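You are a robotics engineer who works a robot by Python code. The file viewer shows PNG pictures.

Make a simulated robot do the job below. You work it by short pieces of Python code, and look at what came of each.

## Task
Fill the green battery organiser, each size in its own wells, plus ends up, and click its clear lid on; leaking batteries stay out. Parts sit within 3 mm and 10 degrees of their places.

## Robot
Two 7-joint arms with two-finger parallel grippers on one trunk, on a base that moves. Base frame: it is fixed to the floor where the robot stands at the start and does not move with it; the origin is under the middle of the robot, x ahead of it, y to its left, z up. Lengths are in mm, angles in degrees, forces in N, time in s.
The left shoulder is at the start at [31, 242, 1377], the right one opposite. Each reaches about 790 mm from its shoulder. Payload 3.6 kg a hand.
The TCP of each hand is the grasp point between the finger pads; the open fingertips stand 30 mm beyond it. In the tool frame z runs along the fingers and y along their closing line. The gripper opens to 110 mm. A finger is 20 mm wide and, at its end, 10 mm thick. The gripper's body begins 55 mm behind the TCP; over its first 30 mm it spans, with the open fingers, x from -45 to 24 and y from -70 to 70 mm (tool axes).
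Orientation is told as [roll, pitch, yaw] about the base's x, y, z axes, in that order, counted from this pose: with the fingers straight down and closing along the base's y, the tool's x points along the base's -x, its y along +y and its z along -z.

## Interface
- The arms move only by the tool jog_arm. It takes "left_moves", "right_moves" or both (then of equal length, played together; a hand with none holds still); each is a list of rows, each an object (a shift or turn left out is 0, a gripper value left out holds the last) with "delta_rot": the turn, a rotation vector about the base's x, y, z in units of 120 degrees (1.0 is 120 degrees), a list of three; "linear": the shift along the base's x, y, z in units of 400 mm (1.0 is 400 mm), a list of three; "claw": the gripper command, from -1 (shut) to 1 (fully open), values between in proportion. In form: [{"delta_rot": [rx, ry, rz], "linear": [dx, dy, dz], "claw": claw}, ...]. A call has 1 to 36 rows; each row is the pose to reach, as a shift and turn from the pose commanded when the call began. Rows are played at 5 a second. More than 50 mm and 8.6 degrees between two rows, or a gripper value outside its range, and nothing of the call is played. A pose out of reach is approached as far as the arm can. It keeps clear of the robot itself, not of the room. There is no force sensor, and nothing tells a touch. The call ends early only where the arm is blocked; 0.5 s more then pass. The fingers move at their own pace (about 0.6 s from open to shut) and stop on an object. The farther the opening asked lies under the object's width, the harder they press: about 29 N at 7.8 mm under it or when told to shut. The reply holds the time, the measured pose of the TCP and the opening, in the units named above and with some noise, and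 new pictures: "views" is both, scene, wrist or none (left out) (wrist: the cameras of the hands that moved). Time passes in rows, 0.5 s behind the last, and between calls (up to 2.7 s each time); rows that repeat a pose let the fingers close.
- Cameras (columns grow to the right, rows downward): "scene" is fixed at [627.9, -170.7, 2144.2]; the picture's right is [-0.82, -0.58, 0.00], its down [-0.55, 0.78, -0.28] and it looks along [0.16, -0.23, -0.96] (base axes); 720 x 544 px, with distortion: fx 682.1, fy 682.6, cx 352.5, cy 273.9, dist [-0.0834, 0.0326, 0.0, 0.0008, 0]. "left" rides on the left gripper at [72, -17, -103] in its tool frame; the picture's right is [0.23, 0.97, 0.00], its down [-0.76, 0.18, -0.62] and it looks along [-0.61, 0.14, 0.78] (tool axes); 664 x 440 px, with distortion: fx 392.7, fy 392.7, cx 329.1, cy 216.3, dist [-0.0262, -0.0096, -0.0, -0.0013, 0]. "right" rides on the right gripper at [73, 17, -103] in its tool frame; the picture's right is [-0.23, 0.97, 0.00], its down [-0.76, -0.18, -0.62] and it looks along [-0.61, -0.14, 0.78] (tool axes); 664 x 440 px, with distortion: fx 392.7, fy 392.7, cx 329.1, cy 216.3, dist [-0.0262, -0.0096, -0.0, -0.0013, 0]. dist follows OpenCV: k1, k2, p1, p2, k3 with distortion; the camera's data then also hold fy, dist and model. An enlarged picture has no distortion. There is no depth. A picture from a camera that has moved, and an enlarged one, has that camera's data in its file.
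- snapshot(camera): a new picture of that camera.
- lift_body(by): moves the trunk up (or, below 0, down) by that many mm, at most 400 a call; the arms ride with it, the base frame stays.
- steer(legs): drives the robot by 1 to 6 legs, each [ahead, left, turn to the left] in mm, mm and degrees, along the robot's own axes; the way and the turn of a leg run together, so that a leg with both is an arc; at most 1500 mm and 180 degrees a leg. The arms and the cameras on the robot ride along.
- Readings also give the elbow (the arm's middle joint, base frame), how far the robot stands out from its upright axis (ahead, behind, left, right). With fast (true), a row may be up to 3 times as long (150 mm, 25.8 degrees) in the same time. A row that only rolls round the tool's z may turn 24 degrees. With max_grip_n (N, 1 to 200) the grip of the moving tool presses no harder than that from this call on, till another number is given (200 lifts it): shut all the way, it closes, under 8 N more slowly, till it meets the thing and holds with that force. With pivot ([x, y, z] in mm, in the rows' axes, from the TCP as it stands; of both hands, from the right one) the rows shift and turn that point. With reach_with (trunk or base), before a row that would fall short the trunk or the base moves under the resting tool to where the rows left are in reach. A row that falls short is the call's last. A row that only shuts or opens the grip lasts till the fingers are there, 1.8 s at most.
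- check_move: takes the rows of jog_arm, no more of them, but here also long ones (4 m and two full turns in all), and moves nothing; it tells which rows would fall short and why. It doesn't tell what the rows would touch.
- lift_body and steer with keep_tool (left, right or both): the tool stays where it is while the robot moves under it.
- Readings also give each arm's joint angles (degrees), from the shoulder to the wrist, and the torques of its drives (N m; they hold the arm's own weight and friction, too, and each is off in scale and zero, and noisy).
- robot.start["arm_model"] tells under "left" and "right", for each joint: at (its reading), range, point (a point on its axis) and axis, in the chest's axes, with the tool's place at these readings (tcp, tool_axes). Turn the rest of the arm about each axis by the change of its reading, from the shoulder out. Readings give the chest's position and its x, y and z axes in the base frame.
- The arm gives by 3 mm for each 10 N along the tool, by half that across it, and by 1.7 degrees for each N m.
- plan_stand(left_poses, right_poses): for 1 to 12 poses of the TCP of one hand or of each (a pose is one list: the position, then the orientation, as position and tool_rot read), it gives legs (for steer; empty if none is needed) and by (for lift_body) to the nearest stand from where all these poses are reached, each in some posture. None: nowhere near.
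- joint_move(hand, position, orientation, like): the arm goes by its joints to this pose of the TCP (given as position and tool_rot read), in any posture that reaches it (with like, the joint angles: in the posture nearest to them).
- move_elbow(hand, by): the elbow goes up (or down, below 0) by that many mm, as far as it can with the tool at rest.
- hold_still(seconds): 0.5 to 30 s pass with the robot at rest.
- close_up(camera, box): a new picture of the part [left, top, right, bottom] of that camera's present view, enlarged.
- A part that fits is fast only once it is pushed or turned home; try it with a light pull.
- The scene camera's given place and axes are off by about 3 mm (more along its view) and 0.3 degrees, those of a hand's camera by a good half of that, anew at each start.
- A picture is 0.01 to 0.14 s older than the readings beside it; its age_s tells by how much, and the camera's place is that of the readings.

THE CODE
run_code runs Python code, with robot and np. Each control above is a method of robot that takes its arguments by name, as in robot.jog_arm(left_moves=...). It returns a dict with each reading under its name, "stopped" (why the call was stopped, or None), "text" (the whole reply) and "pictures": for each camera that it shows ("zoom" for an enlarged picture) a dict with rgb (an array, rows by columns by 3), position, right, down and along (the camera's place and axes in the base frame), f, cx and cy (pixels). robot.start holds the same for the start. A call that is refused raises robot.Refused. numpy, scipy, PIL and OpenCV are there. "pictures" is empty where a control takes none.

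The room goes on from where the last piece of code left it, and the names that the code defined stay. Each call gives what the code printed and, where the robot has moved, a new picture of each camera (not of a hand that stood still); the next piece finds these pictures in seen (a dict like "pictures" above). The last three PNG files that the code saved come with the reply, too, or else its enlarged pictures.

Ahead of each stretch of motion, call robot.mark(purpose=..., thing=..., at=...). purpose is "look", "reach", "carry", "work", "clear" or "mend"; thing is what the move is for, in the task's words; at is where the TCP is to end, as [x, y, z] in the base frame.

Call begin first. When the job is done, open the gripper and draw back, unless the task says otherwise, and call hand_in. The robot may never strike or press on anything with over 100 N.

Request:
begin()

```text
The code runs in /workdir/runs/start0.
clock: 0.0
left_position: [454.6, 419.7, 1230.6]
left_tool_rot: [0.0, 0.0, 0.0]
left_opening: 109.9
left_joint angles: [83.5, 65.2, -71.0, 91.5, 131.8, -127.0, 70.5]
left_joint torques: [11.18, 0.64, 3.46, 0.66, 0.0, -0.08, 0.01]
left_elbow: [185.9, 516.6, 1364.7]
right_position: [329.5, -475.5, 1135.8]
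right_tool_rot: [0.0, 0.0, -9.4]
right_opening: 110.1
right_joint angles: [58.4, -10.7, 66.7, 112.4, 51.6, 154.2, 35.3]
right_joint torques: [9.73, 2.16, -6.06, 1.96, -0.02, -0.06, 0.06]
right_elbow: [298.5, -211.7, 1215.2]
trunk travel left (down, up): [-491.0, 272.0]
robot x, y, heading: [0.6, 1.1, -0.1]
stands out: [510.0, 290.0, 581.0, 547.0]
chest position: [11.4, -1.1, 1377.2]
chest axes: [[0.9995, 0.0, -0.0311], [0.0, 1.0, -0.0001], [0.0311, 0.0001, 0.9995]]
at 0 s; pictures: scene, right, left
```

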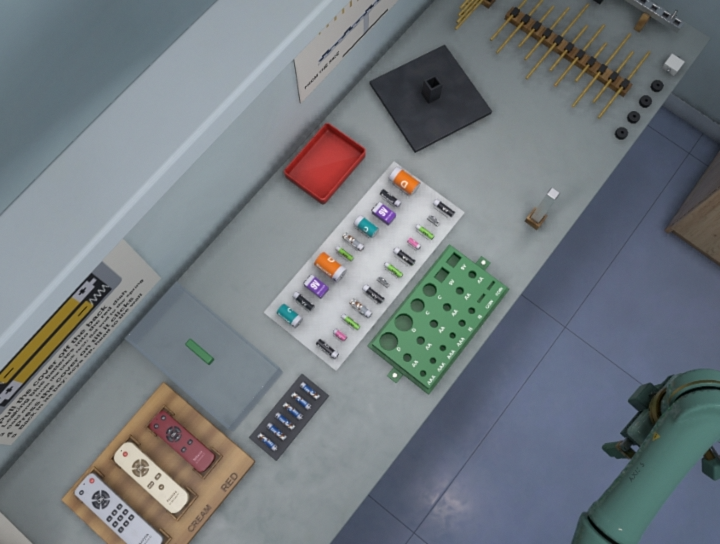

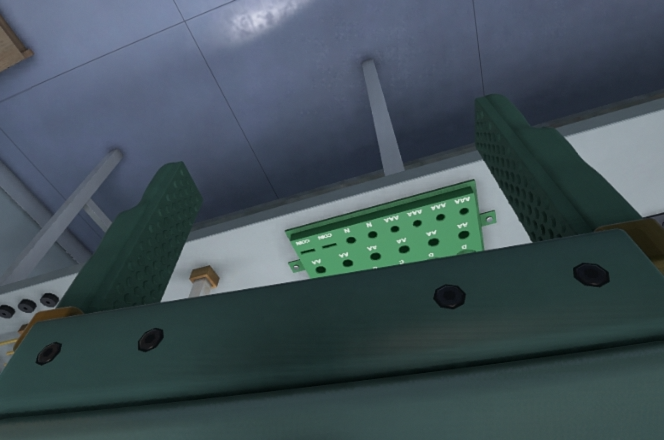

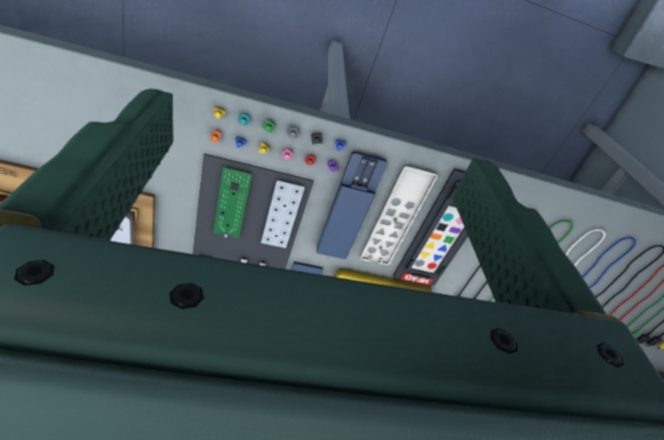

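```python
import json
print(robot.start.keys())
for k,v in robot.start['pictures'].items():
    print(k,{a:b for a,b in v.items() if a!='rgb'})
print(robot.start['arm_model'])
from PIL import Image
Z={}
for n,b in dict(org=[355,235,520,400],mat=[255,150,475,380],lid=[110,270,340,470]).items():
    r=robot.close_up(camera='scene',box=b)
    Z[n]=r['pictures']['zoom']
    print({a:b for a,b in Z[n].items() if a!='rgb'},Z[n]['rgb'].shape)
```

```text
dict_keys(['stopped', 'text', 'clock', 'left_position', 'left_tool_rot', 'left_opening', 'left_joint angles', 'left_joint torques', 'left_elbow', 'right_position', 'right_tool_rot', 'right_opening', 'right_joint angles', 'right_joint torques', 'right_elbow', 'trunk travel left (down, up)', 'robot x, y, heading', 'stands out', 'chest position', 'chest axes', 'pictures', 'arm_model'])
scene {'position': array([ 627.9, -170.7, 2144.2]), 'right': array([-0.8159, -0.5783,  0.    ]), 'down': array([-0.5545,  0.7824, -0.2835]), 'along': array([ 0.1639, -0.2313, -0.959 ]), 'f': 682.1, 'cx': 352.5, 'cy': 273.9, 'fy': 682.6, 'dist': array([-0.0834,  0.0326,  0.    ,  0.0008,  0.    ]), 'model': 'radial', 'age_s': 0.096}
right {'position': array([ 259.6, -448. , 1238.8]), 'right': array([ 0.3837,  0.9234, -0.0015]), 'down': array([ 0.7235, -0.2996,  0.6219]), 'along': array([ 0.5738, -0.2397, -0.7831]), 'f': 392.7, 'cx': 329.1, 'cy': 216.3, 'fy': 392.7, 'dist': array([-0.0262, -0.0096, -0.    , -0.0013,  0.    ]), 'model': 'radial', 'age_s': 0.029}
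left {'position': array([ 382.1,  403.3, 1335.2]), 'right': array([-2.273e-01,  9.738e-01,  9.000e-04]), 'down': array([0.7611, 0.1771, 0.624 ]), 'along': array([ 0.6075,  0.1424, -0.7815]), 'f': 392.7, 'cx': 329.1, 'cy': 216.3, 'fy': 392.7, 'dist': array([-0.0262, -0.0096, -0.    , -0.0013,  0.    ]), 'model': 'radial', 'age_s': 0.036}
{'left': {'at': [83.52, 65.19, -71.0, 91.49, 131.85, -126.95, 70.47], 'range': [[-66.0, 170.0], [-23.0, 147.0], [-147.0, 147.0], [2.0, 144.0], [-164.0, 164.0], [-164.0, 164.0], [-172.0, 172.0]], 'point': [[19.4, 173.6, 0.3], [19.4, 241.6, 0.3], [58.5, 326.6, -4.1], [175.4, 513.2, -7.8], [269.2, 500.7, 12.0], [441.2, 418.4, 56.6], [442.9, 418.4, 1.7]], 'axis': [[0.0, -1.0, -0.0001], [0.1125, -0.0001, 0.9937], [-0.4169, -0.9077, 0.0471], [0.1872, -0.1365, -0.9728], [-0.8783, 0.4202, -0.228], [-0.8312, -0.2897, 0.4745], [-0.0311, 0.0, 0.9995]], 'slides': [False, False, False, False, False, False, False], 'tcp': [447.1, 418.4, -133.3], 'tool_axes': [[-0.9995, -0.0002, -0.0311], [-0.0002, 1.0, 0.0], [0.0311, 0.0, -0.9995]]}, 'right': {'at': [58.4, -10.66, 66.71, 112.36, 51.55, 154.15, 35.31], 'range': [[-66.0, 170.0], [-23.0, 147.0], [-147.0, 147.0], [2.0, 144.0], [-164.0, 164.0], [-164.0, 164.0], [-172.0, 172.0]], 'point': [[19.4, -173.8, 0.2], [19.4, -241.8, 0.2], [97.8, -224.5, -47.9], [290.9, -210.4, -153.1], [318.0, -298.9, -125.1], [319.3, -476.2, -41.9], [321.0, -476.1, -96.8]], 'axis': [[0.0, -1.0, -0.0001], [-0.5237, 0.0001, -0.8519], [0.8372, 0.185, -0.5146], [-0.4187, -0.3884, -0.8209], [0.0068, -0.9052, 0.4249], [0.3938, -0.7788, -0.4883], [0.0312, 0.0002, -0.9995]], 'slides': [False, False, False, False, False, False, False], 'tcp': [325.3, -476.1, -231.8], 'tool_axes': [[-0.9861, 0.1632, -0.0307], [0.1631, 0.9866, 0.0053], [0.0312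, 0.0002, -0.9995]]}}
{'position': array([ 627.9, -170.7, 2144.2]), 'right': array([-0.8159, -0.5783,  0.    ]), 'down': array([-0.5545,  0.7824, -0.2835]), 'along': array([ 0.1639, -0.2313, -0.959 ]), 'f': 2245.3, 'cx': 78.2, 'cy': 128.4, 'age_s': 0.096} (546, 720, 3)
{'position': array([ 627.9, -170.7, 2144.2]), 'right': array([-0.8159, -0.5783,  0.    ]), 'down': array([-0.5545,  0.7824, -0.2835]), 'along': array([ 0.1639, -0.2313, -0.959 ]), 'f': 1614.1, 'cx': 330.2, 'cy': 294.4, 'age_s': 0.096} (546, 720, 3)
{'position': array([ 627.9, -170.7, 2144.2]), 'right': array([-0.8159, -0.5783,  0.    ]), 'down': array([-0.5545,  0.7824, -0.2835]), 'along': array([ 0.1639, -0.2313, -0.959 ]), 'f': 1833.1, 'cx': 708.3, 'cy': 10.4, 'age_s': 0.096} (546, 720, 3)
at 0 s; pictures: 002_zoom.png, 003_zoom.png, 004_zoom.png
```

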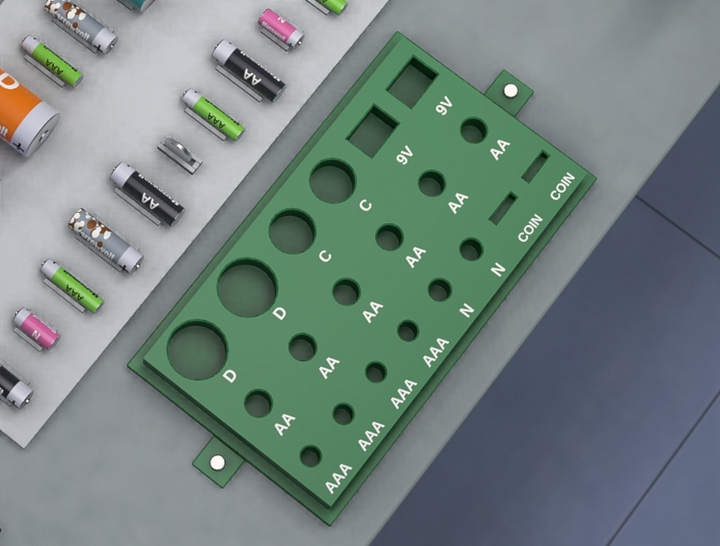

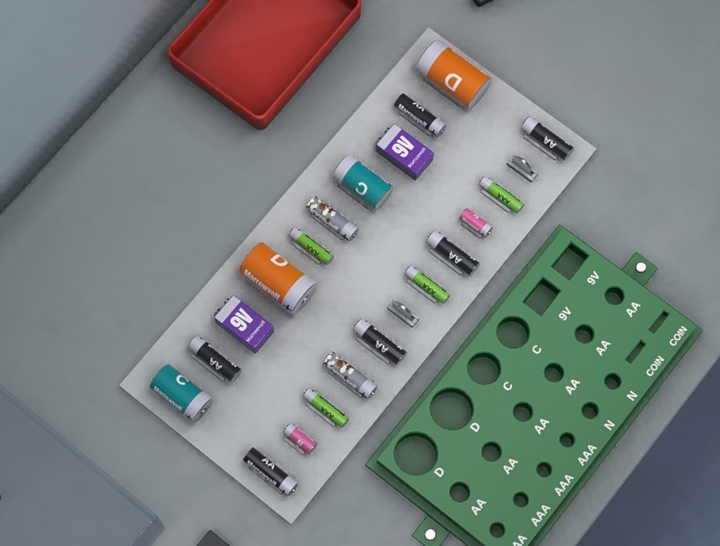

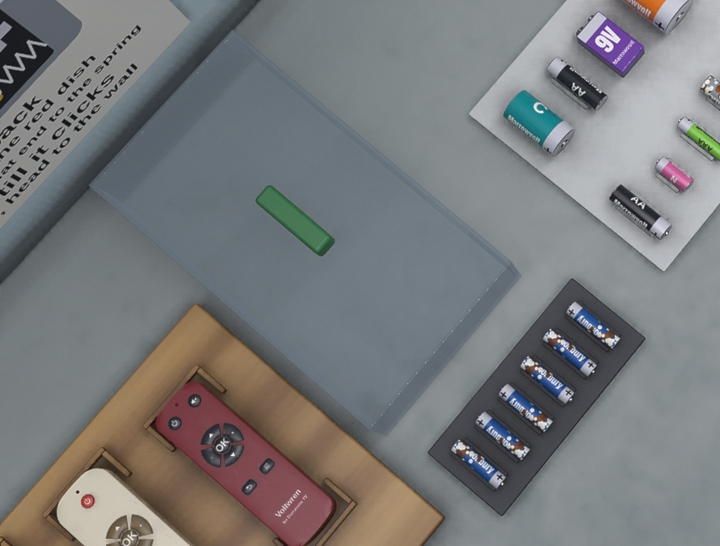

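```python
for n,b in dict(m1=[360,160,470,245],m2=[320,215,430,300],m3=[270,270,380,365]).items():
    r=robot.close_up(camera='scene',box=b)
    Z[n]=r['pictures']['zoom']
    print({a:b for a,b in Z[n].items() if a!='rgb'},Z[n]['rgb'].shape)
```

```text
{'position': array([ 627.9, -170.7, 2144.2]), 'right': array([-0.8159, -0.5783,  0.    ]), 'down': array([-0.5545,  0.7824, -0.2835]), 'along': array([ 0.1639, -0.2313, -0.959 ]), 'f': 4362.8, 'cx': -41.5, 'cy': 731.0, 'age_s': 0.096} (546, 720, 3)
{'position': array([ 627.9, -170.7, 2144.2]), 'right': array([-0.8159, -0.5783,  0.    ]), 'down': array([-0.5545,  0.7824, -0.2835]), 'along': array([ 0.1639, -0.2313, -0.959 ]), 'f': 4380.3, 'cx': 215.3, 'cy': 378.5, 'age_s': 0.096} (546, 720, 3)
{'position': array([ 627.9, -170.7, 2144.2]), 'right': array([-0.8159, -0.5783,  0.    ]), 'down': array([-0.5545,  0.7824, -0.2835]), 'along': array([ 0.1639, -0.2313, -0.959 ]), 'f': 3912.8, 'cx': 518.4, 'cy': 22.5, 'age_s': 0.096} (546, 720, 3)
at 0 s; pictures: 005_zoom.png, 006_zoom.png, 007_zoom.png
```

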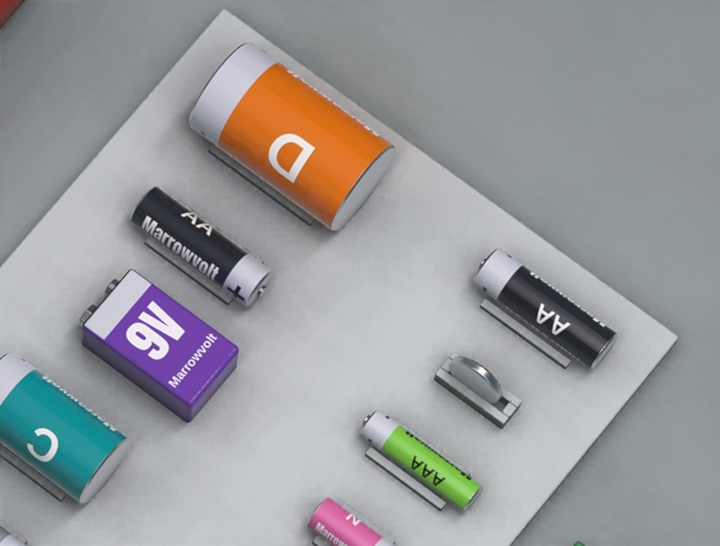

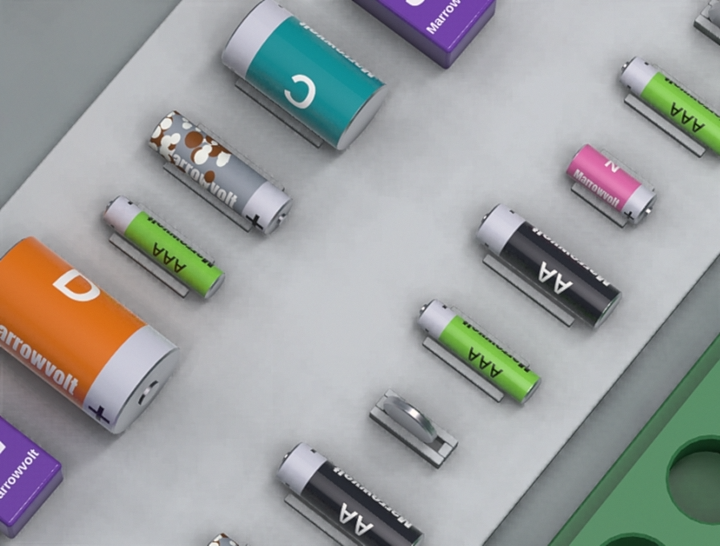

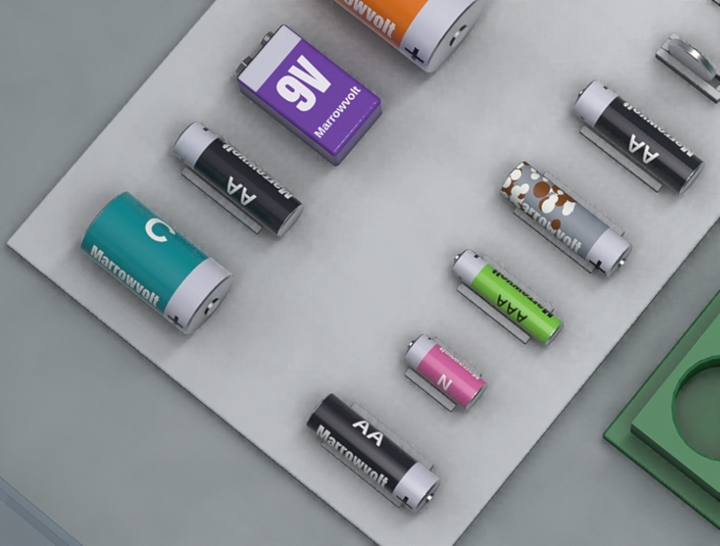

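```python
for n,b in dict(r1=[275,165,505,290]).items():
    r=robot.close_up(camera='right',box=b)
    Z[n]=r['pictures']['zoom']
    print({a:b for a,b in Z[n].items() if a!='rgb'},Z[n]['rgb'].shape)
for n,b in dict(o1=[420,238,520,320],o2=[362,310,470,398]).items():
    r=robot.close_up(camera='scene',box=b)
    Z[n]=r['pictures']['zoom']
    print({a:b for a,b in Z[n].items() if a!='rgb'},Z[n]['rgb'].shape)
```

```text
{'position': array([ 259.6, -448. , 1238.8]), 'right': array([ 0.3837,  0.9234, -0.0015]), 'down': array([ 0.7235, -0.2996,  0.6219]), 'along': array([ 0.5738, -0.2397, -0.7831]), 'f': 1125.8, 'cx': 155.1, 'cy': 187.8, 'age_s': 0.029} (441, 664, 3)
{'position': array([ 627.9, -170.7, 2144.2]), 'right': array([-0.8159, -0.5783,  0.    ]), 'down': array([-0.5545,  0.7824, -0.2835]), 'along': array([ 0.1639, -0.2313, -0.959 ]), 'f': 4525.7, 'cx': -422.6, 'cy': 239.1, 'age_s': 0.096} (546, 720, 3)
{'position': array([ 627.9, -170.7, 2144.2]), 'right': array([-0.8159, -0.5783,  0.    ]), 'down': array([-0.5545,  0.7824, -0.2835]), 'along': array([ 0.1639, -0.2313, -0.959 ]), 'f': 4207.1, 'cx': -33.4, 'cy': -222.4, 'age_s': 0.096} (546, 720, 3)
at 0 s; pictures: 008_zoom.png, 009_zoom.png, 010_zoom.png
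```

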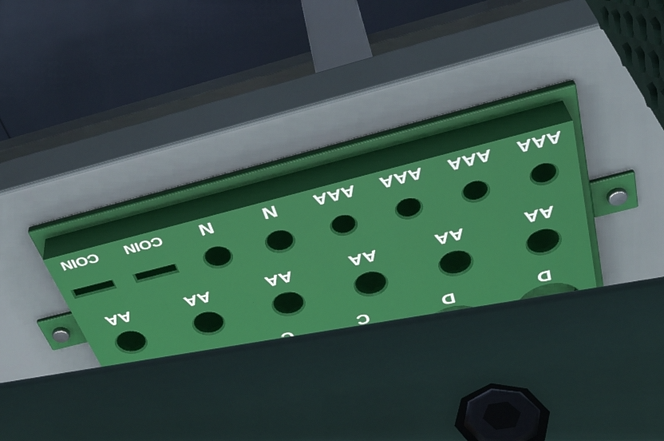

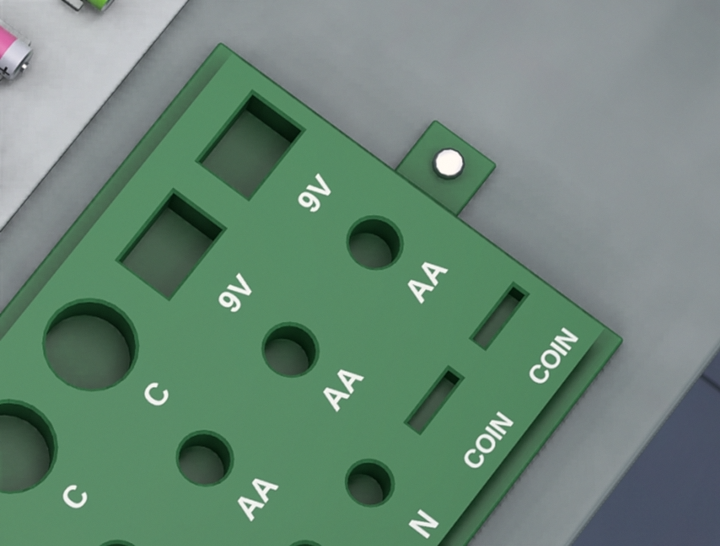

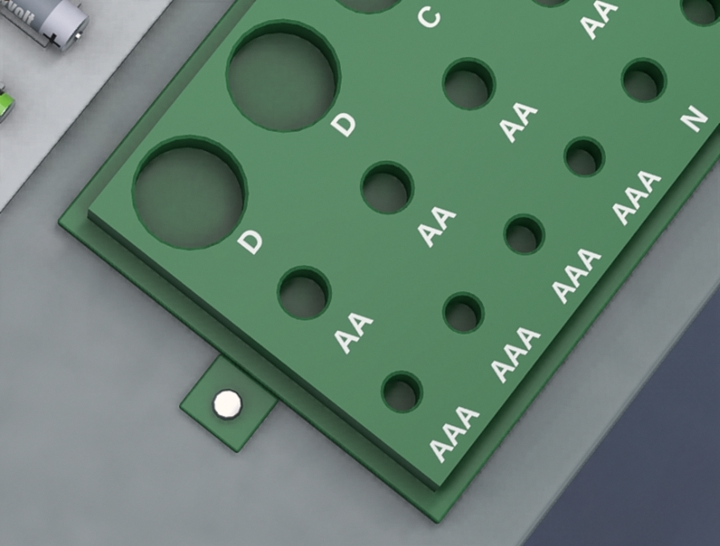

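```python
import cv2
from scipy.spatial.transform import Rotation as Rot
from scipy.optimize import least_squares
np.set_printoptions(precision=2,suppress=True,linewidth=150)
def ray(P,u,v):
    if 'dist' in P and P['dist'] is not None:
        K=np.array([[P['f'],0,P['cx']],[0,P.get('fy',P['f']),P['cy']],[0,0,1.]])
        x,y=cv2.undistortPoints(np.array([[[u,v]]],float),K,np.array(P['dist'],float)).ravel()
    else:
        x,y=(u-P['cx'])/P['f'],(v-P['cy'])/P['f']
    d=np.array(P['along'])+x*np.array(P['right'])+y*np.array(P['down'])
    return np.array(P['position'],float),d/np.linalg.norm(d)
def proj(P,X):
    X=np.atleast_2d(np.array(X,float))-P['position']
    c=np.stack([X@P['right'],X@P['down'],X@P['along']],1)
    if 'dist' in P and P['dist'] is not None:
        K=np.array([[P['f'],0,P['cx']],[0,P.get('fy',P['f']),P['cy']],[0,0,1.]])
        return cv2.projectPoints(c,np.zeros(3),np.zeros(3),K,np.array(P['dist'],float))[0].reshape(-1,2)
    return np.stack([P['cx']+P['f']*c[:,0]/c[:,2],P['cy']+P['f']*c[:,1]/c[:,2]],1)
def onz(P,u,v,z):
    o,d=ray(P,u,v); return o+d*(z-o[2])/d[2]
def tri(*obs):
    A=np.zeros((3,3));b=np.zeros(3);R=[]
    for P,u,v in obs:
        o,d=ray(P,u,v);M=np.eye(3)-np.outer(d,d);A+=M;b+=M@o;R.append((o,M))
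    X=np.linalg.solve(A,b)
    return X,[round(float(np.linalg.norm(M@(X-o))),2) for o,M in R]
pairs={'AAA0':('o2',402,391.5,543.5,173),'AAA1':('o2',463,312.5,475,190),'AAA2':('o2',524,234,409,208),'AAA3':('o2',584,156.5,343.5,224.5),'N0':('o2',644,80,280,240.5),'N1':('o1',369.5,482.5,218,256.5),
'AA0':('o2',304,292.5,543,240.5),'AA1':('o2',387,187,455.5,261.5),'AA2':('o2',469,83.5,371,283),'AA3':('o1',205,458,288.5,302.5),'AA4':('o1',290.5,349.5,208.5,322.5),'AA5':('o1',374.5,242,131,341.5),
'scrL':('o2',227,404,618,197),'scrR':('o1',449,162,61,335),'cornL':('o2',440,487,572,120),'flL':('o2',437,521,575,83),'flR':('o1',622,341,29,229)}
for k,(n,u,v,a,b) in pairs.items():
    print(k,*tri((Z[n],u,v),(Z['r1'],a,b)))
```

```text
AAA0 [ 625.97 -404.5   822.43] [0.05, 0.05]
AAA1 [ 624.05 -436.36  822.18] [0.14, 0.14]
AAA2 [ 622.03 -468.09  823.22] [0.29, 0.29]
AAA3 [ 620.11 -500.05  823.13] [0.33, 0.33]
N0 [ 617.98 -531.86  823.33] [0.51, 0.51]
N1 [ 616.06 -563.7   823.54] [0.67, 0.67]
AA0 [ 668.57 -412.59  821.84] [0.21, 0.21]
AA1 [ 665.89 -455.67  821.89] [0.44, 0.44]
AA2 [ 663.1  -498.58  822.83] [0.52, 0.52]
AA3 [ 660.37 -541.7   822.7 ] [0.74, 0.74]
AA4 [ 657.74 -584.73  823.17] [0.79, 0.79]
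AA5 [ 655.3  -627.84  823.19] [0.95, 0.95]
scrL [ 669.06 -371.78  806.56] [0.14, 0.14]
scrR [ 650.77 -668.09  807.69] [1.2, 1.2]
cornL [ 599.91 -386.8   822.99] [0.32, 0.32]
flL [ 594.27 -379.82  805.3 ] [0.14, 0.14]
flR [ 576.9  -650.72  806.17] [1.1, 1.1]
at 0 s; pictures: none, as the robot has not moved
```

```python
import time
zt=822.8
for k,(n,u,v) in {'D0':('o2',190,192),'D1':('o2',283.5,75),'C1':('o1',90.5,344.5),'C0':('org',292,231.5),'C1b':('org',332.5,180.5),
 '9V0a':('o1',175,189),'9V0b':('o1',226,228),'9V0c':('o1',169,299),'9V0d':('o1',116,261),
 '9V1a':('o1',253,90),'9V1b':('o1',305,130),'9V1c':('o1',249,199),'9V1d':('o1',196,161),
 'K0a':('o1',448,365),'K0b':('o1',464,377),'K0c':('o1',420,433),'K0d':('o1',404,421),
 'K1a':('o1',515,282),'K1b':('o1',529,293),'K1c':('o1',485,349),'K1d':('o1',470,338),
 'c1':('o2',440,487),'c2':('o2',88,211)}.items():
    print(k,onz(Z[n],u,v,zt))
for k,(n,u,v) in {'matA':('mat',431,28),'matB':('mat',596,149),'matC':('mat',291,523),'matD':('mat',120,384),'lid1':('lid',91,187),'lid2':('lid',236,31),'lid3':('lid',521,274),'lid4':('lid',385,436),'edge':('org',720,100),'edge2':('org',372,545)}.items():
    print(k,onz(Z[n],u,v,801))
for n,b in dict(g=[590,365,720,470]).items():
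    r=robot.close_up(camera='scene',box=b)
    Z[n]=r['pictures']['zoom']
for n,b in dict(post=[0,230,180,450]).items():
    r=robot.close_up(camera='scene',box=b)
    Z[n]=r['pictures']['zoom']
for n,b in dict(lid2=[115,275,295,440]).items():
    r=robot.close_up(camera='scene',box=b)
    Z[n]=r['pictures']['zoom']
```

```text
D0 [ 716.21 -418.32  822.8 ]
D1 [ 713.26 -467.03  822.8 ]
C1 [ 707.93 -552.02  822.8 ]
C0 [ 710.48 -511.16  822.8 ]
C1b [ 708.13 -552.02  822.8 ]
9V0a [ 714.03 -607.99  822.8 ]
9V0b [ 694.54 -606.57  822.8 ]
9V0c [ 696.4  -577.71  822.8 ]
9V0d [ 716.12 -578.44  822.8 ]
9V1a [ 711.9  -648.53  822.8 ]
9V1b [ 691.87 -646.9   822.8 ]
9V1c [ 693.85 -618.38  822.8 ]
9V1d [ 713.69 -619.22  822.8 ]
K0a [ 616.31 -609.1   822.8 ]
K0b [ 610.37 -608.72  822.8 ]
K0c [ 611.9  -586.31  822.8 ]
K0d [ 617.81 -586.67  822.8 ]
K1a [ 613.63 -642.95  822.8 ]
K1b [ 608.32 -642.45  822.8 ]
K1c [ 609.86 -619.8   822.8 ]
K1d [ 615.39 -620.1   822.8 ]
c1 [ 599.8  -386.53  822.8 ]
c2 [ 739.2  -394.53  822.8 ]
matA [ 928.97 -754.6   801.  ]
matB [ 742.29 -741.98  801.  ]
matC [ 769.3 -313.8  801. ]
matD [ 957.76 -325.81  801.  ]
lid1 [1152.53 -117.83  801.  ]
lid2 [1141.46 -273.32  801.  ]
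lid3 [ 852.98 -250.91  801.  ]
lid4 [ 862.58 -102.09  801.  ]
edge [ 540.31 -742.19  801.  ]
edge2 [ 567.16 -385.54  801.  ]
at 0 s; pictures: 011_zoom.png, 012_zoom.png, 013_zoom.png
```

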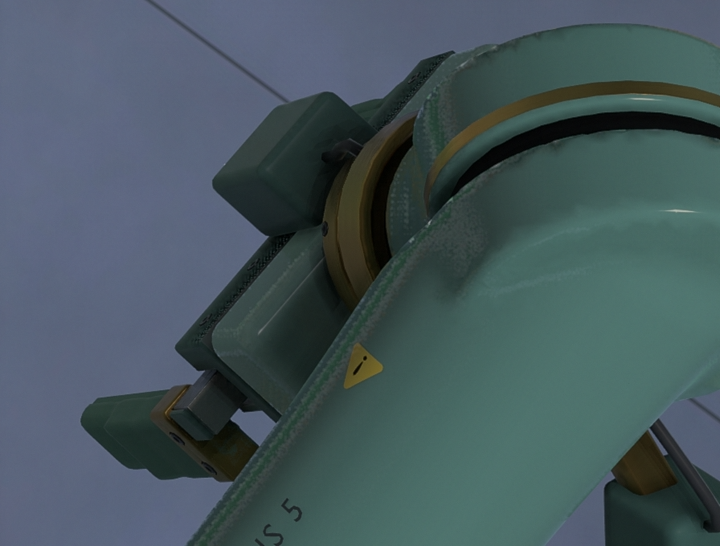

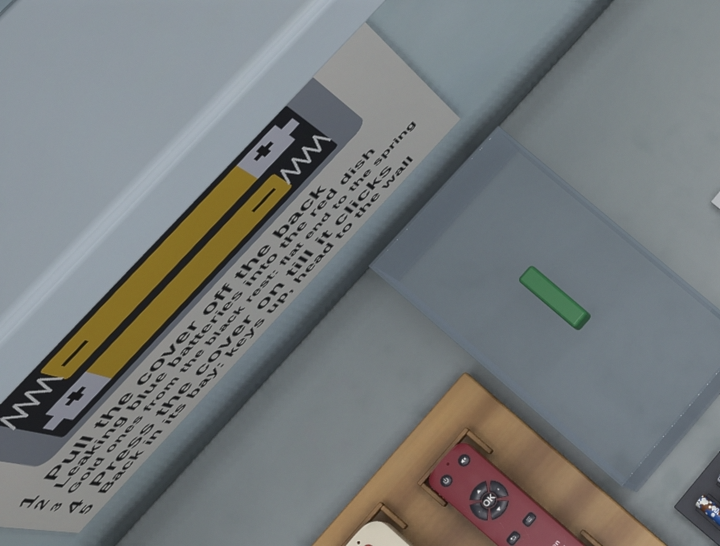

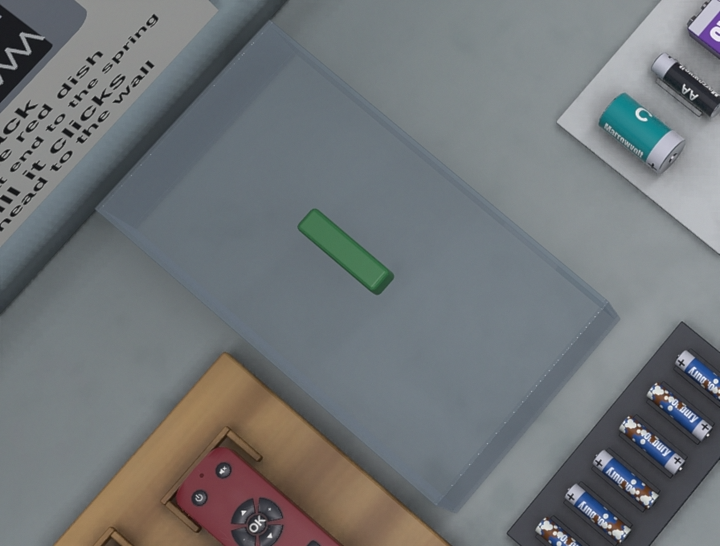

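```python
DIM={'D':(34.2,61.5),'C':(26.2,50),'AA':(14.5,50.5),'AAA':(10.5,44.5),'N':(12,30.2),'9V':(17.5,48.5),'K':(20,20)}
# name: (zoom,u,v, plus direction +1 = far)
B0={'Da':('m1',294,136,1),'AAa':('m1',201,247,-1),'9Va':('m1',160,343,1),'Ca':('m2',304,74,1),'L1':('m2',222,172,-1),'AAAa':('m2',165,247,1),'Db':('mat',277.5,277,-1),'9Vb':('m3',310,92,1),'AAb':('m3',238,178,1),'Cb':('m3',157,262,-1),
'AAc':('m1',546,307,1),'Ka':('m1',476,378,0),'AAAb':('m1',422,460,1),'Na':('m2',611,183,-1),'AAd':('m2',550,265,1),'AAAc':('m2',481,351,1),'Kb':('m2',411,417,0),'AAe':('m3',640,136,1),'L2':('m3',566,219,-1),'AAAd':('m3',508,296,1),'Nb':('m3',447,371,1),'AAf':('m3',373,452,-1)}
def typ(k): return 'AA' if k[0]=='L' else k[:-1]
th=np.radians(-3.6); ex=np.array([np.cos(th),np.sin(th),0]); ey=np.array([-np.sin(th),np.cos(th),0]); ez=np.array([0,0,1.])
BP={}
for k,(n,u,v,s) in B0.items():
    p=onz(Z[n],u,v,801.5+DIM[typ(k)][0]/2); BP[k]=p
    print(k,p,s,'table frame',round(p@ex,1),round(p@ey,1))
S0=robot.start['pictures']['scene']
for nm,(u,v) in {'walltable':(300,137),'walltable2':(60,432),'shelf_back':(110,92),'shelf_front':(150,160),'shelf_front2':(165,170)}.items():
    o,d=ray(S0,u,v)
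    print(nm,[ (z,round(float(onz(S0,u,v,z)@ex))) for z in (800,1100,1200,1300,1400,1500,1600)])
```

```text
Da [ 882.52 -721.6   818.6 ] 1 table frame 926.1 -664.8
AAa [ 887.15 -674.96  808.75] -1 table frame 927.8 -617.9
9Va [ 878.65 -638.68  810.25] 1 table frame 917.0 -582.2
Ca [ 891.08 -591.68  814.6 ] 1 table frame 926.5 -534.6
L1 [ 894.52 -550.69  808.75] -1 table frame 927.3 -493.4
AAAa [ 895.13 -519.87  806.75] 1 table frame 926.0 -462.6
Db [ 900.41 -476.96  818.6 ] -1 table frame 928.6 -419.5
9Vb [ 901.19 -428.9   810.25] 1 table frame 926.3 -371.5
AAb [ 903.63 -389.22  808.75] 1 table frame 926.3 -331.7
Cb [ 907.5  -347.73  814.6 ] -1 table frame 927.5 -290.1
AAc [ 782.63 -722.99  808.75] 1 table frame 826.5 -672.4
Ka [ 787.34 -687.8   811.5 ] 0 table frame 829.0 -637.0
AAAb [ 786.54 -655.64  806.75] 1 table frame 826.2 -605.0
Na [ 790.25 -620.52  807.5 ] -1 table frame 827.7 -569.7
AAd [ 790.58 -585.74  808.75] 1 table frame 825.8 -534.9
AAAc [ 792.62 -549.75  806.75] 1 table frame 825.6 -498.9
Kb [ 797.8  -517.58  811.5 ] 0 table frame 828.7 -466.5
AAe [ 796.98 -483.54  808.75] 1 table frame 825.8 -432.5
L2 [ 800.97 -443.82  808.75] -1 table frame 827.3 -392.7
AAAd [ 801.86 -409.92  806.75] 1 table frame 826.0 -358.8
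Nb [ 803.64 -375.86  807.5 ] 1 table frame 825.7 -324.7
AAf [ 807.76 -337.85  808.75] -1 table frame 827.4 -286.5
walltable [(800, 1173), (1100, 1054), (1200, 1014), (1300, 974), (1400, 934), (1500, 894), (1600, 854)]
walltable2 [(800, 1130), (1100, 1020), (1200, 984), (1300, 947), (1400, 910), (1500, 874), (1600, 837)]
shelf_back [(800, 1586), (1100, 1374), (1200, 1304), (1300, 1233), (1400, 1163), (1500, 1092), (1600, 1021)]
shelf_front [(800, 1394), (1100, 1225), (1200, 1169), (1300, 1113), (1400, 1056), (1500, 1000), (1600, 944)]
shelf_front2 [(800, 1351), (1100, 1192), (1200, 1139), (1300, 1086), (1400, 1033), (1500, 980), (1600, 926)]
at 0 s; pictures: none, as the robot has not moved
```

```python
for n,b in dict(f1=[20,150,260,340],f2=[440,80,664,290]).items():
    r=robot.close_up(camera='right',box=b)
    Z[n]=r['pictures']['zoom']
    print({a:b for a,b in Z[n].items() if a!='rgb'},Z[n]['rgb'].shape)
print(r['text'])
```

```text
{'position': array([ 259.6, -448. , 1238.8]), 'right': array([ 0.38,  0.92, -0.  ]), 'down': array([ 0.72, -0.3 ,  0.62]), 'along': array([ 0.57, -0.24, -0.78]), 'f': 890.7, 'cx': 768.7, 'cy': 153.2, 'age_s': 0.029} (441, 664, 3)
{'position': array([ 259.6, -448. , 1238.8]), 'right': array([ 0.38,  0.92, -0.  ]), 'down': array([ 0.72, -0.3 ,  0.62]), 'along': array([ 0.57, -0.24, -0.78]), 'f': 796.8, 'cx': -59.3, 'cy': 286.2, 'age_s': 0.029} (441, 664, 3)
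2.03 times; it has an f, cx and cy of its own
at 0 s; pictures: 014_zoom.png, 015_zoom.png
```

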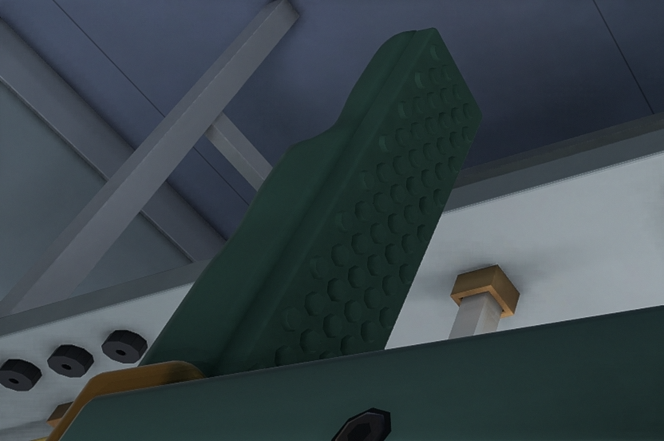

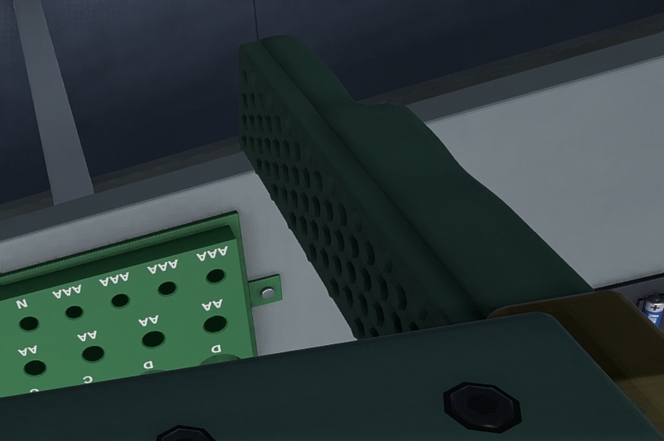

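```python
R0=np.diag([-1.,1,-1])
def Rtool(rpy): return Rot.from_euler('xyz',rpy,degrees=True).as_matrix()@R0
def rpy_of(R): return Rot.from_matrix(R@R0).as_euler('xyz',degrees=True)
CR=dict(position=np.array([73,17,-103.]),right=np.array([-0.23,0.97,0]),down=np.array([-0.76,-0.18,-0.62]),along=np.array([-0.61,-0.14,0.78]))
st=robot.start
Rr=Rtool(st['right_tool_rot']);pr=np.array(st['right_position'])
P=st['pictures']['right']
print('cam in tool',Rr.T@(P['position']-pr),[np.round(Rr.T@P[k],4).tolist() for k in('right','down','along')])
def totool(P,u,v,axis,val):
    o,d=ray(P,u,v);o=Rr.T@(o-pr);d=Rr.T@d
    return o+d*(val-o[axis])/d[axis]
print('f1 pad corners',[totool(Z['f1'],u,v,1,-55) for u,v in[(437,28),(481,115),(385,349),(245,368)]])
print('f2 pad corners',[totool(Z['f2'],u,v,1,55) for u,v in[(240,47),(240,143),(358,337),(440,322)]])
for u,v in [(437,28),(415,30),(392,38),(370,65),(336,124),(291,146),(260,190),(227,243),(142,364)]: print('f1',totool(Z['f1'],u,v,0,10))
for u,v in [(240,47),(260,40),(295,37),(320,60),(356,102),(405,104),(435,135),(465,172),(520,220),(592,290)]: print('f2',totool(Z['f2'],u,v,0,10))
```

```text
cam in tool [  73.45   15.71 -103.  ] [[-0.2277, 0.9737, 0.0015], [-0.7627, -0.1774, -0.6219], [-0.6052, -0.1428, 0.7831]]
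f1 pad corners [array([ 12.63, -55.  ,  25.05]), array([ -5.02, -55.  ,  24.27]), array([ -5.92, -55.  , -27.05]), array([ 12.32, -55.  , -44.02])]
f2 pad corners [array([ 7.77, 55.  , 35.01]), array([-11.9 ,  55.  ,  35.03]), array([-11.9 ,  55.  , -20.84]), array([  6.56,  55.  , -38.34])]
f1 [ 10.   -58.06  30.59]
f1 [ 10.   -62.55  31.64]
f1 [ 10.   -66.5   30.45]
f1 [ 10.   -67.5   22.19]
f1 [ 10.   -66.7    5.47]
f1 [ 10.   -72.56   1.75]
f1 [ 10.   -72.72  -8.26]
f1 [ 10.   -72.15 -19.02]
f1 [ 10.   -72.52 -38.6 ]
f2 [10.   53.67 30.33]
f2 [10.   57.33 31.37]
f2 [10.   62.58 29.65]
f2 [10.   63.08 19.58]
f2 [10.   62.73  4.49]
f2 [10.   68.09  1.29]
f2 [10.   67.9  -7.89]
f2 [ 10.    67.14 -17.2 ]
f2 [ 10.    67.72 -28.03]
f2 [ 10.    67.77 -40.64]
at 0 s; pictures: none, as the robot has not moved
```

```python
for i in range(3):
    r=robot.snapshot(camera='right'); P=r['pictures']['right']
    print({k:v for k,v in r.items() if k not in('pictures',)},P['position'],P['along'].tolist())
def Rz(a): return Rot.from_euler('z',a,degrees=True).as_matrix()
def Ry(a): return Rot.from_euler('y',a,degrees=True).as_matrix()
def Rx(a): return Rot.from_euler('x',a,degrees=True).as_matrix()
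def toolR(yaw,tilt,flip=False):
    # fingers lean by tilt from straight down towards the heading yaw; camera below unless flip
    return Rz(yaw)@Ry(-tilt)@R0@(Rz(180) if flip else np.eye(3))
def pose6(p,R): return [float(x) for x in p]+[float(x) for x in rpy_of(R)]
for flip in (False,True):
    ps=[]
    for k in('Da','AAb'):
        R=toolR(-3.6,-35,flip); ps.append(pose6(BP[k]-R[:,2]*20,R))
    for w in([713,-467,860],[626,-404,850],[655,-628,850]):
        R=toolR(-3.6,55,flip); ps.append(pose6(np.array(w)-R[:,2]*20,R))
    r=robot.plan_stand(right_poses=ps); print(flip,r)
```

```text
{'stopped': None, 'text': 'taken', 'taken': ''} [ 259.6 -448.  1238.8] [0.5738, -0.2397, -0.7831]
{'stopped': None, 'text': 'taken', 'taken': ''} [ 259.6 -448.  1238.8] [0.5738, -0.2397, -0.7831]
{'stopped': None, 'text': 'taken', 'taken': ''} [ 259.6 -448.  1238.8] [0.5738, -0.2397, -0.7831]
False {'stopped': None, 'text': 'legs: None\nby: None', 'legs': None, 'by': None, 'pictures': {}}
True {'stopped': None, 'text': 'legs: None\nby: None', 'legs': None, 'by': None, 'pictures': {}}
at 0 s; pictures: scene
```

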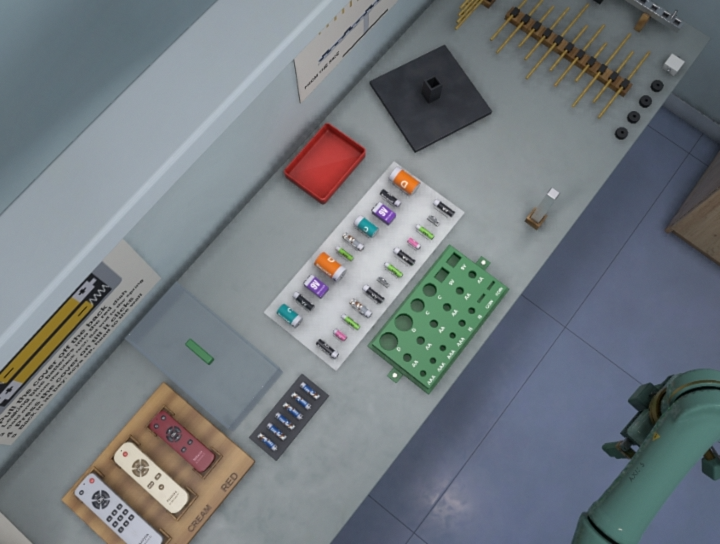

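```python
for k in('Da','AAd'):
  for tilt in (45,20,0,-10,-20,-30,-45):
    R=toolR(-3.6,tilt); r=robot.plan_stand(right_poses=[pose6(BP[k]-R[:,2]*20,R)]); print(k,tilt,r['legs'],r['by'])
for w in([713,-467,860],[626,-404,850]):
  for tilt in (45,60,75,90):
    R=toolR(-3.6,tilt,True); r=robot.plan_stand(right_poses=[pose6(np.array(w)-R[:,2]*20,R)]); print(w,tilt,r['legs'],r['by'])
r=robot.check_move(right_moves=[{'linear':[0.5,0,-0.7]}]);print(r['text'])
r=robot.check_move(right_moves=[{'linear':[1,0,-0.75]}]);print(r['text'])
```

```text
Da 45 [[225.0, -225.0, 0.0]] -300.0
Da 20 [[300.0, -225.0, 0.0]] -300.0
Da 0 [[375.0, -225.0, 0.0]] -300.0
Da -10 [[375.0, -300.0, 0.0]] -300.0
Da -20 [[375.0, -375.0, 0.0]] -300.0
Da -30 [[375.0, -375.0, 0.0], [0.0, 0.0, 15.0]] -300.0
Da -45 [[375.0, -450.0, 0.0], [0.0, 0.0, 30.0]] -300.0
AAd 45 [[150.0, -75.0, 0.0]] -300.0
AAd 20 [[225.0, -75.0, 0.0]] -300.0
AAd 0 [[300.0, -150.0, 0.0]] -200.0
AAd -10 [[300.0, -150.0, 0.0]] -300.0
AAd -20 [[300.0, -225.0, 0.0]] -300.0
AAd -30 [[300.0, -150.0, 0.0]] -400.0
AAd -45 [[375.0, -225.0, 0.0]] -300.0
[713, -467, 860] 45 [] -400.0
[713, -467, 860] 60 [] -300.0
[713, -467, 860] 75 [] -300.0
code10:7: UserWarning: Gimbal lock detected. Setting third angle to zero since it is not possible to uniquely determine all angles.
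  R=toolR(-3.6,tilt,True); r=robot.plan_stand(right_poses=[pose6(np.array(w)-R[:,2]*20,R)]); print(w,tilt,r['legs'],r['by'])
[713, -467, 860] 90 [] -400.0
[626, -404, 850] 45 [] -200.0
[626, -404, 850] 60 [] -200.0
[626, -404, 850] 75 [] -200.0
[626, -404, 850] 90 [] -300.0
right hand would fall short: row 1 (row 1: the arm is stretched; short by 48.0 mm and 0.0 degrees; the last pose is in reach with the trunk moved by -150.0 mm; with reach_with the robot looks for a place from which the rows are in reach)
right hand would fall short: row 1 (row 1: the arm is stretched; short by 233.0 mm and 0.0 degrees; the last pose is in reach with the trunk moved by -450.0 mm; with reach_with the robot looks for a place from which the rows are in reach)
at 0 s; pictures: scene
```

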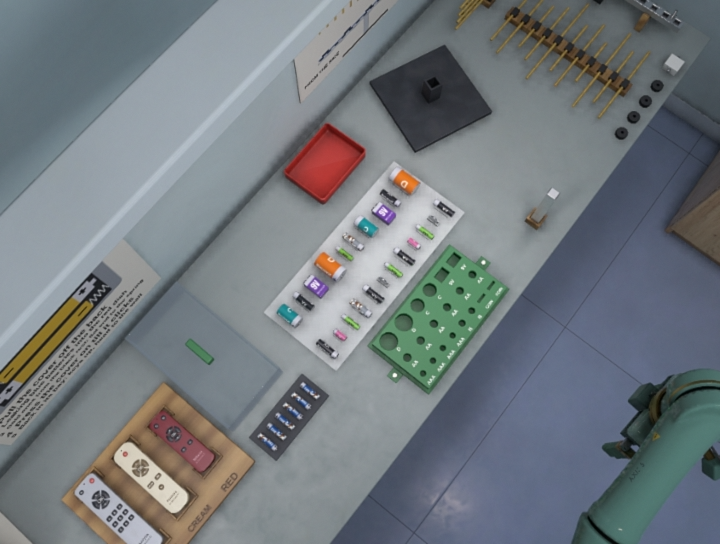

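```python
import re
Pr=st['pictures']['right'];Pl=st['pictures']['left']
print('legs',onz(Pr,368,62,0),onz(Pr,115,152,0),onz(Pl,335,42,0),onz(Pl,590,128,0))
for z in (800,950):
  for x in range(560,1000,30):
    d=(np.array([x,-300,z])-pr)/400
    t=robot.check_move(right_moves=[{'linear':d.tolist()}])['text']
    print(z,x,t[35:200])
```

```text
legs [ 652.63 -483.27    0.  ] [  600.59 -1424.33     0.  ] [714.98 501.95   0.  ] [ 785.98 1503.45    0.  ]
800 560 (row 1: the arm is stretched; short by 69.0 mm and 0.0 degrees; the last pose is in reach with the trunk moved by -150.0 mm; with reach_with the robot looks for a pl
800 590 (row 1: the arm is stretched; short by 97.0 mm and 0.0 degrees; the last pose is in reach with the trunk moved by -200.0 mm; with reach_with the robot looks for a pl
800 620 (row 1: the arm is stretched; short by 125.0 mm and 0.0 degrees; the last pose is in reach with the trunk moved by -250.0 mm; with reach_with the robot looks for a p
800 650 (row 1: the arm is stretched; short by 154.0 mm and 0.0 degrees; the last pose is in reach with the trunk moved by -300.0 mm; with reach_with the robot looks for a p
800 680 (row 1: the arm is stretched; short by 183.0 mm and 0.0 degrees; the last pose is in reach with the trunk moved by -350.0 mm; with reach_with the robot looks for a p
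800 710 (row 1: the arm is stretched; short by 209.0 mm and 0.0 degrees; the last pose is in reach with the trunk moved by -400.0 mm; with reach_with the robot looks for a p
800 740 (row 1: the arm is stretched; short by 237.0 mm and 0.0 degrees; the last pose is in reach with the trunk moved by -400.0 mm; with reach_with the robot looks for a p
800 770 (row 1: the arm is stretched; short by 265.0 mm and 0.0 degrees; the last pose is in reach with the trunk moved by -450.0 mm; with reach_with the robot looks for a p
800 800 (row 1: the arm is stretched; short by 293.0 mm and 0.0 degrees; no clear posture reaches the last pose from here; it does with the base 200.0 mm ahead and 0.0 to th
800 830 (row 1: the arm is stretched; short by 321.0 mm and 0.0 degrees; no clear posture reaches the last pose from here; it does with the base 200.0 mm ahead and 0.0 to th
800 860 (row 1: the arm is stretched; short by 349.0 mm and 0.0 degrees; no clear posture reaches the last pose from here; it does with the base 200.0 mm ahead and 0.0 to th
800 890 (row 1: the arm is stretched; short by 377.0 mm and 0.0 degrees; no clear posture reaches the last pose from here; it does with the base 300.0 mm ahead and 0.0 to th
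800 920 (row 1: the arm is stretched; short by 405.0 mm and 0.0 degrees; no clear posture reaches the last pose from here; it does with the base 300.0 mm ahead and 0.0 to th
800 950 (row 1: the arm is stretched; short by 433.0 mm and 0.0 degrees; no clear posture reaches the last pose from here; it does with the base 300.0 mm ahead and 0.0 to th
800 980 (row 1: the arm is stretched; short by 462.0 mm and 0.0 degrees; no clear posture reaches the last pose from here; it does with the base 450.0 mm ahead and 0.0 to th
950 560 
950 590 (row 1: the arm is stretched; short by 9.0 mm and 0.0 degrees; the last pose is in reach with the trunk moved by -150.0 mm; with reach_with the robot looks for a pla
950 620 (row 1: the arm is stretched; short by 42.0 mm and 0.0 degrees; the last pose is in reach with the trunk moved by -200.0 mm; with reach_with the robot looks for a pl
950 650 (row 1: the arm is stretched; short by 75.0 mm and 0.0 degrees; the last pose is in reach with the trunk moved by -250.0 mm; with reach_with the robot looks for a pl
950 680 (row 1: the arm is stretched; short by 107.0 mm and 0.0 degrees; the last pose is in reach with the trunk moved by -350.0 mm; with reach_with the robot looks for a p
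950 710 (row 1: the arm is stretched; short by 139.0 mm and 0.0 degrees; the last pose is in reach with the trunk moved by -300.0 mm; with reach_with the robot looks for a p
950 740 (row 1: the arm is stretched; short by 169.0 mm and 0.0 degrees; the last pose is in reach with the trunk moved by -450.0 mm; with reach_with the robot looks for a p
950 770 (row 1: the arm is stretched; short by 200.0 mm and 0.0 degrees; no clear posture reaches the last pose from here; it does with the base 200.0 mm ahead and 0.0 to th
950 800 (row 1: the arm is stretched; short by 231.0 mm and 0.0 degrees; no clear posture reaches the last pose from here; it does with the base 200.0 mm ahead and 0.0 to th
950 830 (row 1: the arm is stretched; short by 262.0 mm and 0.0 degrees; no clear posture reaches the last pose from here; it does with the base 200.0 mm ahead and 0.0 to th
950 860 (row 1: the arm is stretched; short by 292.0 mm and 0.0 degrees; no clear posture reaches the last pose from here; it does with the base 200.0 mm ahead and 0.0 to th
950 890 (row 1: the arm is stretched; short by 320.0 mm and 0.0 degrees; no clear posture reaches the last pose from here; it does with the base 300.0 mm ahead and 0.0 to th
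950 920 (row 1: the arm is stretched; short by 353.0 mm and 0.0 degrees; no clear posture reaches the last pose from here; it does with the base 300.0 mm ahead and 0.0 to th
950 950 (row 1: the arm is stretched; short by 382.0 mm and 0.0 degrees; no clear posture reaches the last pose from here; it does with the base 300.0 mm ahead and 0.0 to th
950 980 (row 1: the arm is stretched; short by 412.0 mm and 0.0 degrees; no clear posture reaches the last pose from here; it does with the base 450.0 mm ahead and 0.0 to th
at 0 s; pictures: scene
```

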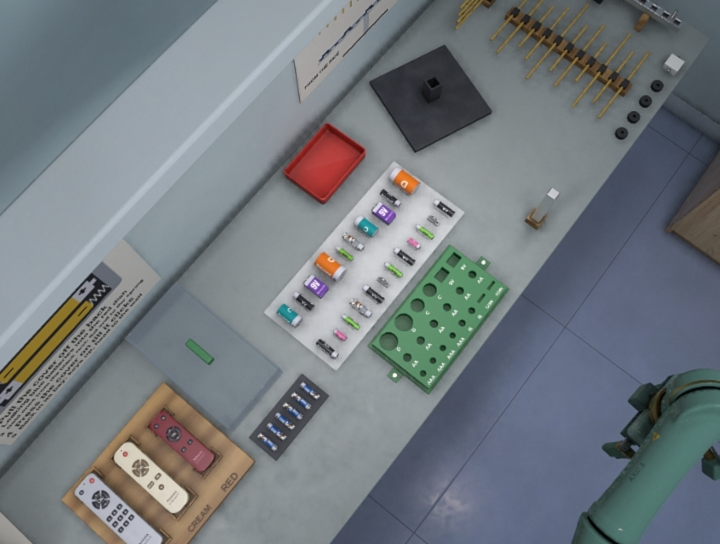

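```python
AM=robot.start['arm_model']
def rotm(a,q):
    a=np.asarray(a,float);q=np.asarray(q,float)
    K=np.array([[0,-a[2],a[1]],[a[2],0,-a[0]],[-a[1],a[0],0]])
    return np.eye(3)+np.sin(q)[...,None,None]*K+(1-np.cos(q))[...,None,None]*(K@K)
class Arm:
    def __init__(s,h):
        m=AM[h];s.at=np.radians(m['at']);s.rng=np.array(m['range']);s.pt=np.array(m['point'],float)
        s.ax=np.array(m['axis'],float);s.ax/=np.linalg.norm(s.ax,axis=1)[:,None]
        s.tcp=np.array(m['tcp']);T=np.array(m['tool_axes']).T;U,_,V=np.linalg.svd(T);s.T=U@V
        s.S=s.pt[1];s.W=s.pt[5];s.E=s.pt[3];s.wl=s.T.T@(s.W-s.tcp)
        s.q4=np.radians(np.linspace(s.rng[3,0]+12,s.rng[3,1],300))
        s.w4=s.E+rotm(s.ax[3],s.q4-s.at[3])@(s.W-s.E)-s.S
        s.d4=np.linalg.norm(s.w4,axis=1)
    def fk(s,q):
        R=np.eye(3);t=np.zeros(3);pts=[]
        for i in range(7):
            pts.append(R@s.pt[i]+t)
            Ri=rotm(s.ax[i],np.radians(q[i])-s.at[i]);t=t+R@(s.pt[i]-Ri@s.pt[i]);R=R@Ri
        return R@s.tcp+t,R@s.T,np.array(pts)
    def dec(s,R,i,sg):
        a,b,c=s.ax[i:i+3]
        C=(a@b)*(b@c);A=a@c-C;B=a@np.cross(b,c)
        v=((R@c)@a-C)/np.hypot(A,B);ok=np.abs(v)<=1
        q2=np.arctan2(B,A)+sg*np.arccos(np.clip(v,-1,1))
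        R2=rotm(b,q2)
        def ang(ax,u,w):
            u=u-(u@ax)[...,None]*ax;w=w-(w@ax)[...,None]*ax
            return np.arctan2(np.cross(u,w)@ax,(u*w).sum(-1))
        q1=ang(a,R2@c,R@c)
        q3=-ang(c,np.swapaxes(R2,-1,-2)@a,np.swapaxes(R,-1,-2)@a)
        q=np.degrees(np.stack([q1,q2,q3],-1)+s.at[i:i+3]);return (q+180)%360-180,ok
    def ik(s,p,R,n=72):
        # chest frame; returns joints (m,7), elbow (m,3), margin (m), wrist
        W=p+R@s.wl;w=W-s.S;d=np.linalg.norm(w)
        if d>s.d4.max() or d<s.d4.min(): return None
        i0=s.d4.argmax();q4=np.interp(-d,-s.d4[i0:],s.q4[i0:])
        R4=rotm(s.ax[3],q4-s.at[3]);w0=s.E+R4@(s.W-s.E)-s.S
        u=w/d;u0=w0/np.linalg.norm(w0);k=np.cross(u0,u);Ra=rotm(k/np.linalg.norm(k),np.arctan2(np.linalg.norm(k),u0@u))
        Rs=rotm(u,np.arange(n)*2*np.pi/n)@Ra
        El=s.S+Rs@(s.E-s.S)
        Rw=np.swapaxes(Rs@R4,-1,-2)@R@s.T.T
        Q=[];OK=[]
        for a in(1,-1):
            qa,oa=s.dec(Rs,0,a)
            for b in(1,-1):
                qb,ob=s.dec(Rw,4,b)
                Q.append(np.c_[qa,np.full(n,np.degrees(q4)),qb]);OK.append(oa&ob)
        Q=np.concatenate(Q);OK=np.concatenate(OK);El=np.tile(El,(4,1))
        mg=np.minimum(Q-s.rng[:,0],s.rng[:,1]-Q).min(1)
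        g=OK&(mg>0)
        if not g.any(): return None
        return Q[g],El[g],mg[g],W
AR=Arm('right');AL=Arm('left')
print(AR.d4.max(),AR.d4.min(),AR.wl)
o=AR.ik(AR.tcp,AR.T,360);i=np.abs(o[0]-AM['right']['at']).sum(1).argmin();print(o[0][i],AR.fk(o[0][7])[0],AR.tcp)
print(AR.fk([0,0,0,0,0,0,0]))
WELL={'D0':(716.21,-418.32),'D1':(713.26,-467.03),'C0':(710.48,-511.16),'C1':(708,-552.02),'9V0':(705.27,-592.68),'9V1':(702.83,-633.26),'K0':(614.1,-597.7),'K1':(611.8,-631.3)}
for k,(n,u,v,a,b) in pairs.items():
    if k[0] in 'AN': WELL[k]=tuple(onz(Z[n],u,v,822.8)[:2])
for k,w in WELL.items(): print(k,round(np.r_[w,0]@ex,1),round(np.r_[w,0]@ey,1))
```

```text
602.6970696636774 241.9743585356793 [   0.07   -0.07 -189.99]
[ 58.4  -10.66  66.71 112.36  51.55 154.15  35.31] [ 325.33 -476.26 -231.8 ] [ 325.3 -476.1 -231.8]
(array([  19.92, -241.71, -789.85]), array([[-1.,  0.,  0.],
       [ 0.,  1.,  0.],
       [-0.,  0., -1.]]), array([[  19.4 , -173.8 ,    0.2 ],
       [  19.41, -241.8 ,    0.2 ],
       [  19.52, -241.81,  -93.4 ],
       [  48.73, -241.82, -311.8 ],
       [  19.59, -241.84, -404.  ],
       [  19.71, -241.81, -599.86],
       [  19.76, -241.72, -654.78]]))
D0 741.1 -372.5
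D1 741.2 -421.3
C0 741.2 -465.5
C1 741.3 -506.5
9V0 741.1 -547.2
9V1 741.2 -587.9
K0 650.4 -558.0
K1 650.2 -591.6
AAA0 650.1 -364.4
AAA1 650.3 -396.3
AAA2 650.3 -428.5
AAA3 650.4 -460.5
N0 650.2 -492.7
N1 650.3 -524.8
AA0 693.2 -369.8
AA1 693.3 -413.2
AA2 693.2 -456.5
AA3 693.2 -499.9
AA4 693.2 -543.2
AA5 693.4 -586.6
at 0 s; pictures: none, as the robot has not moved
```

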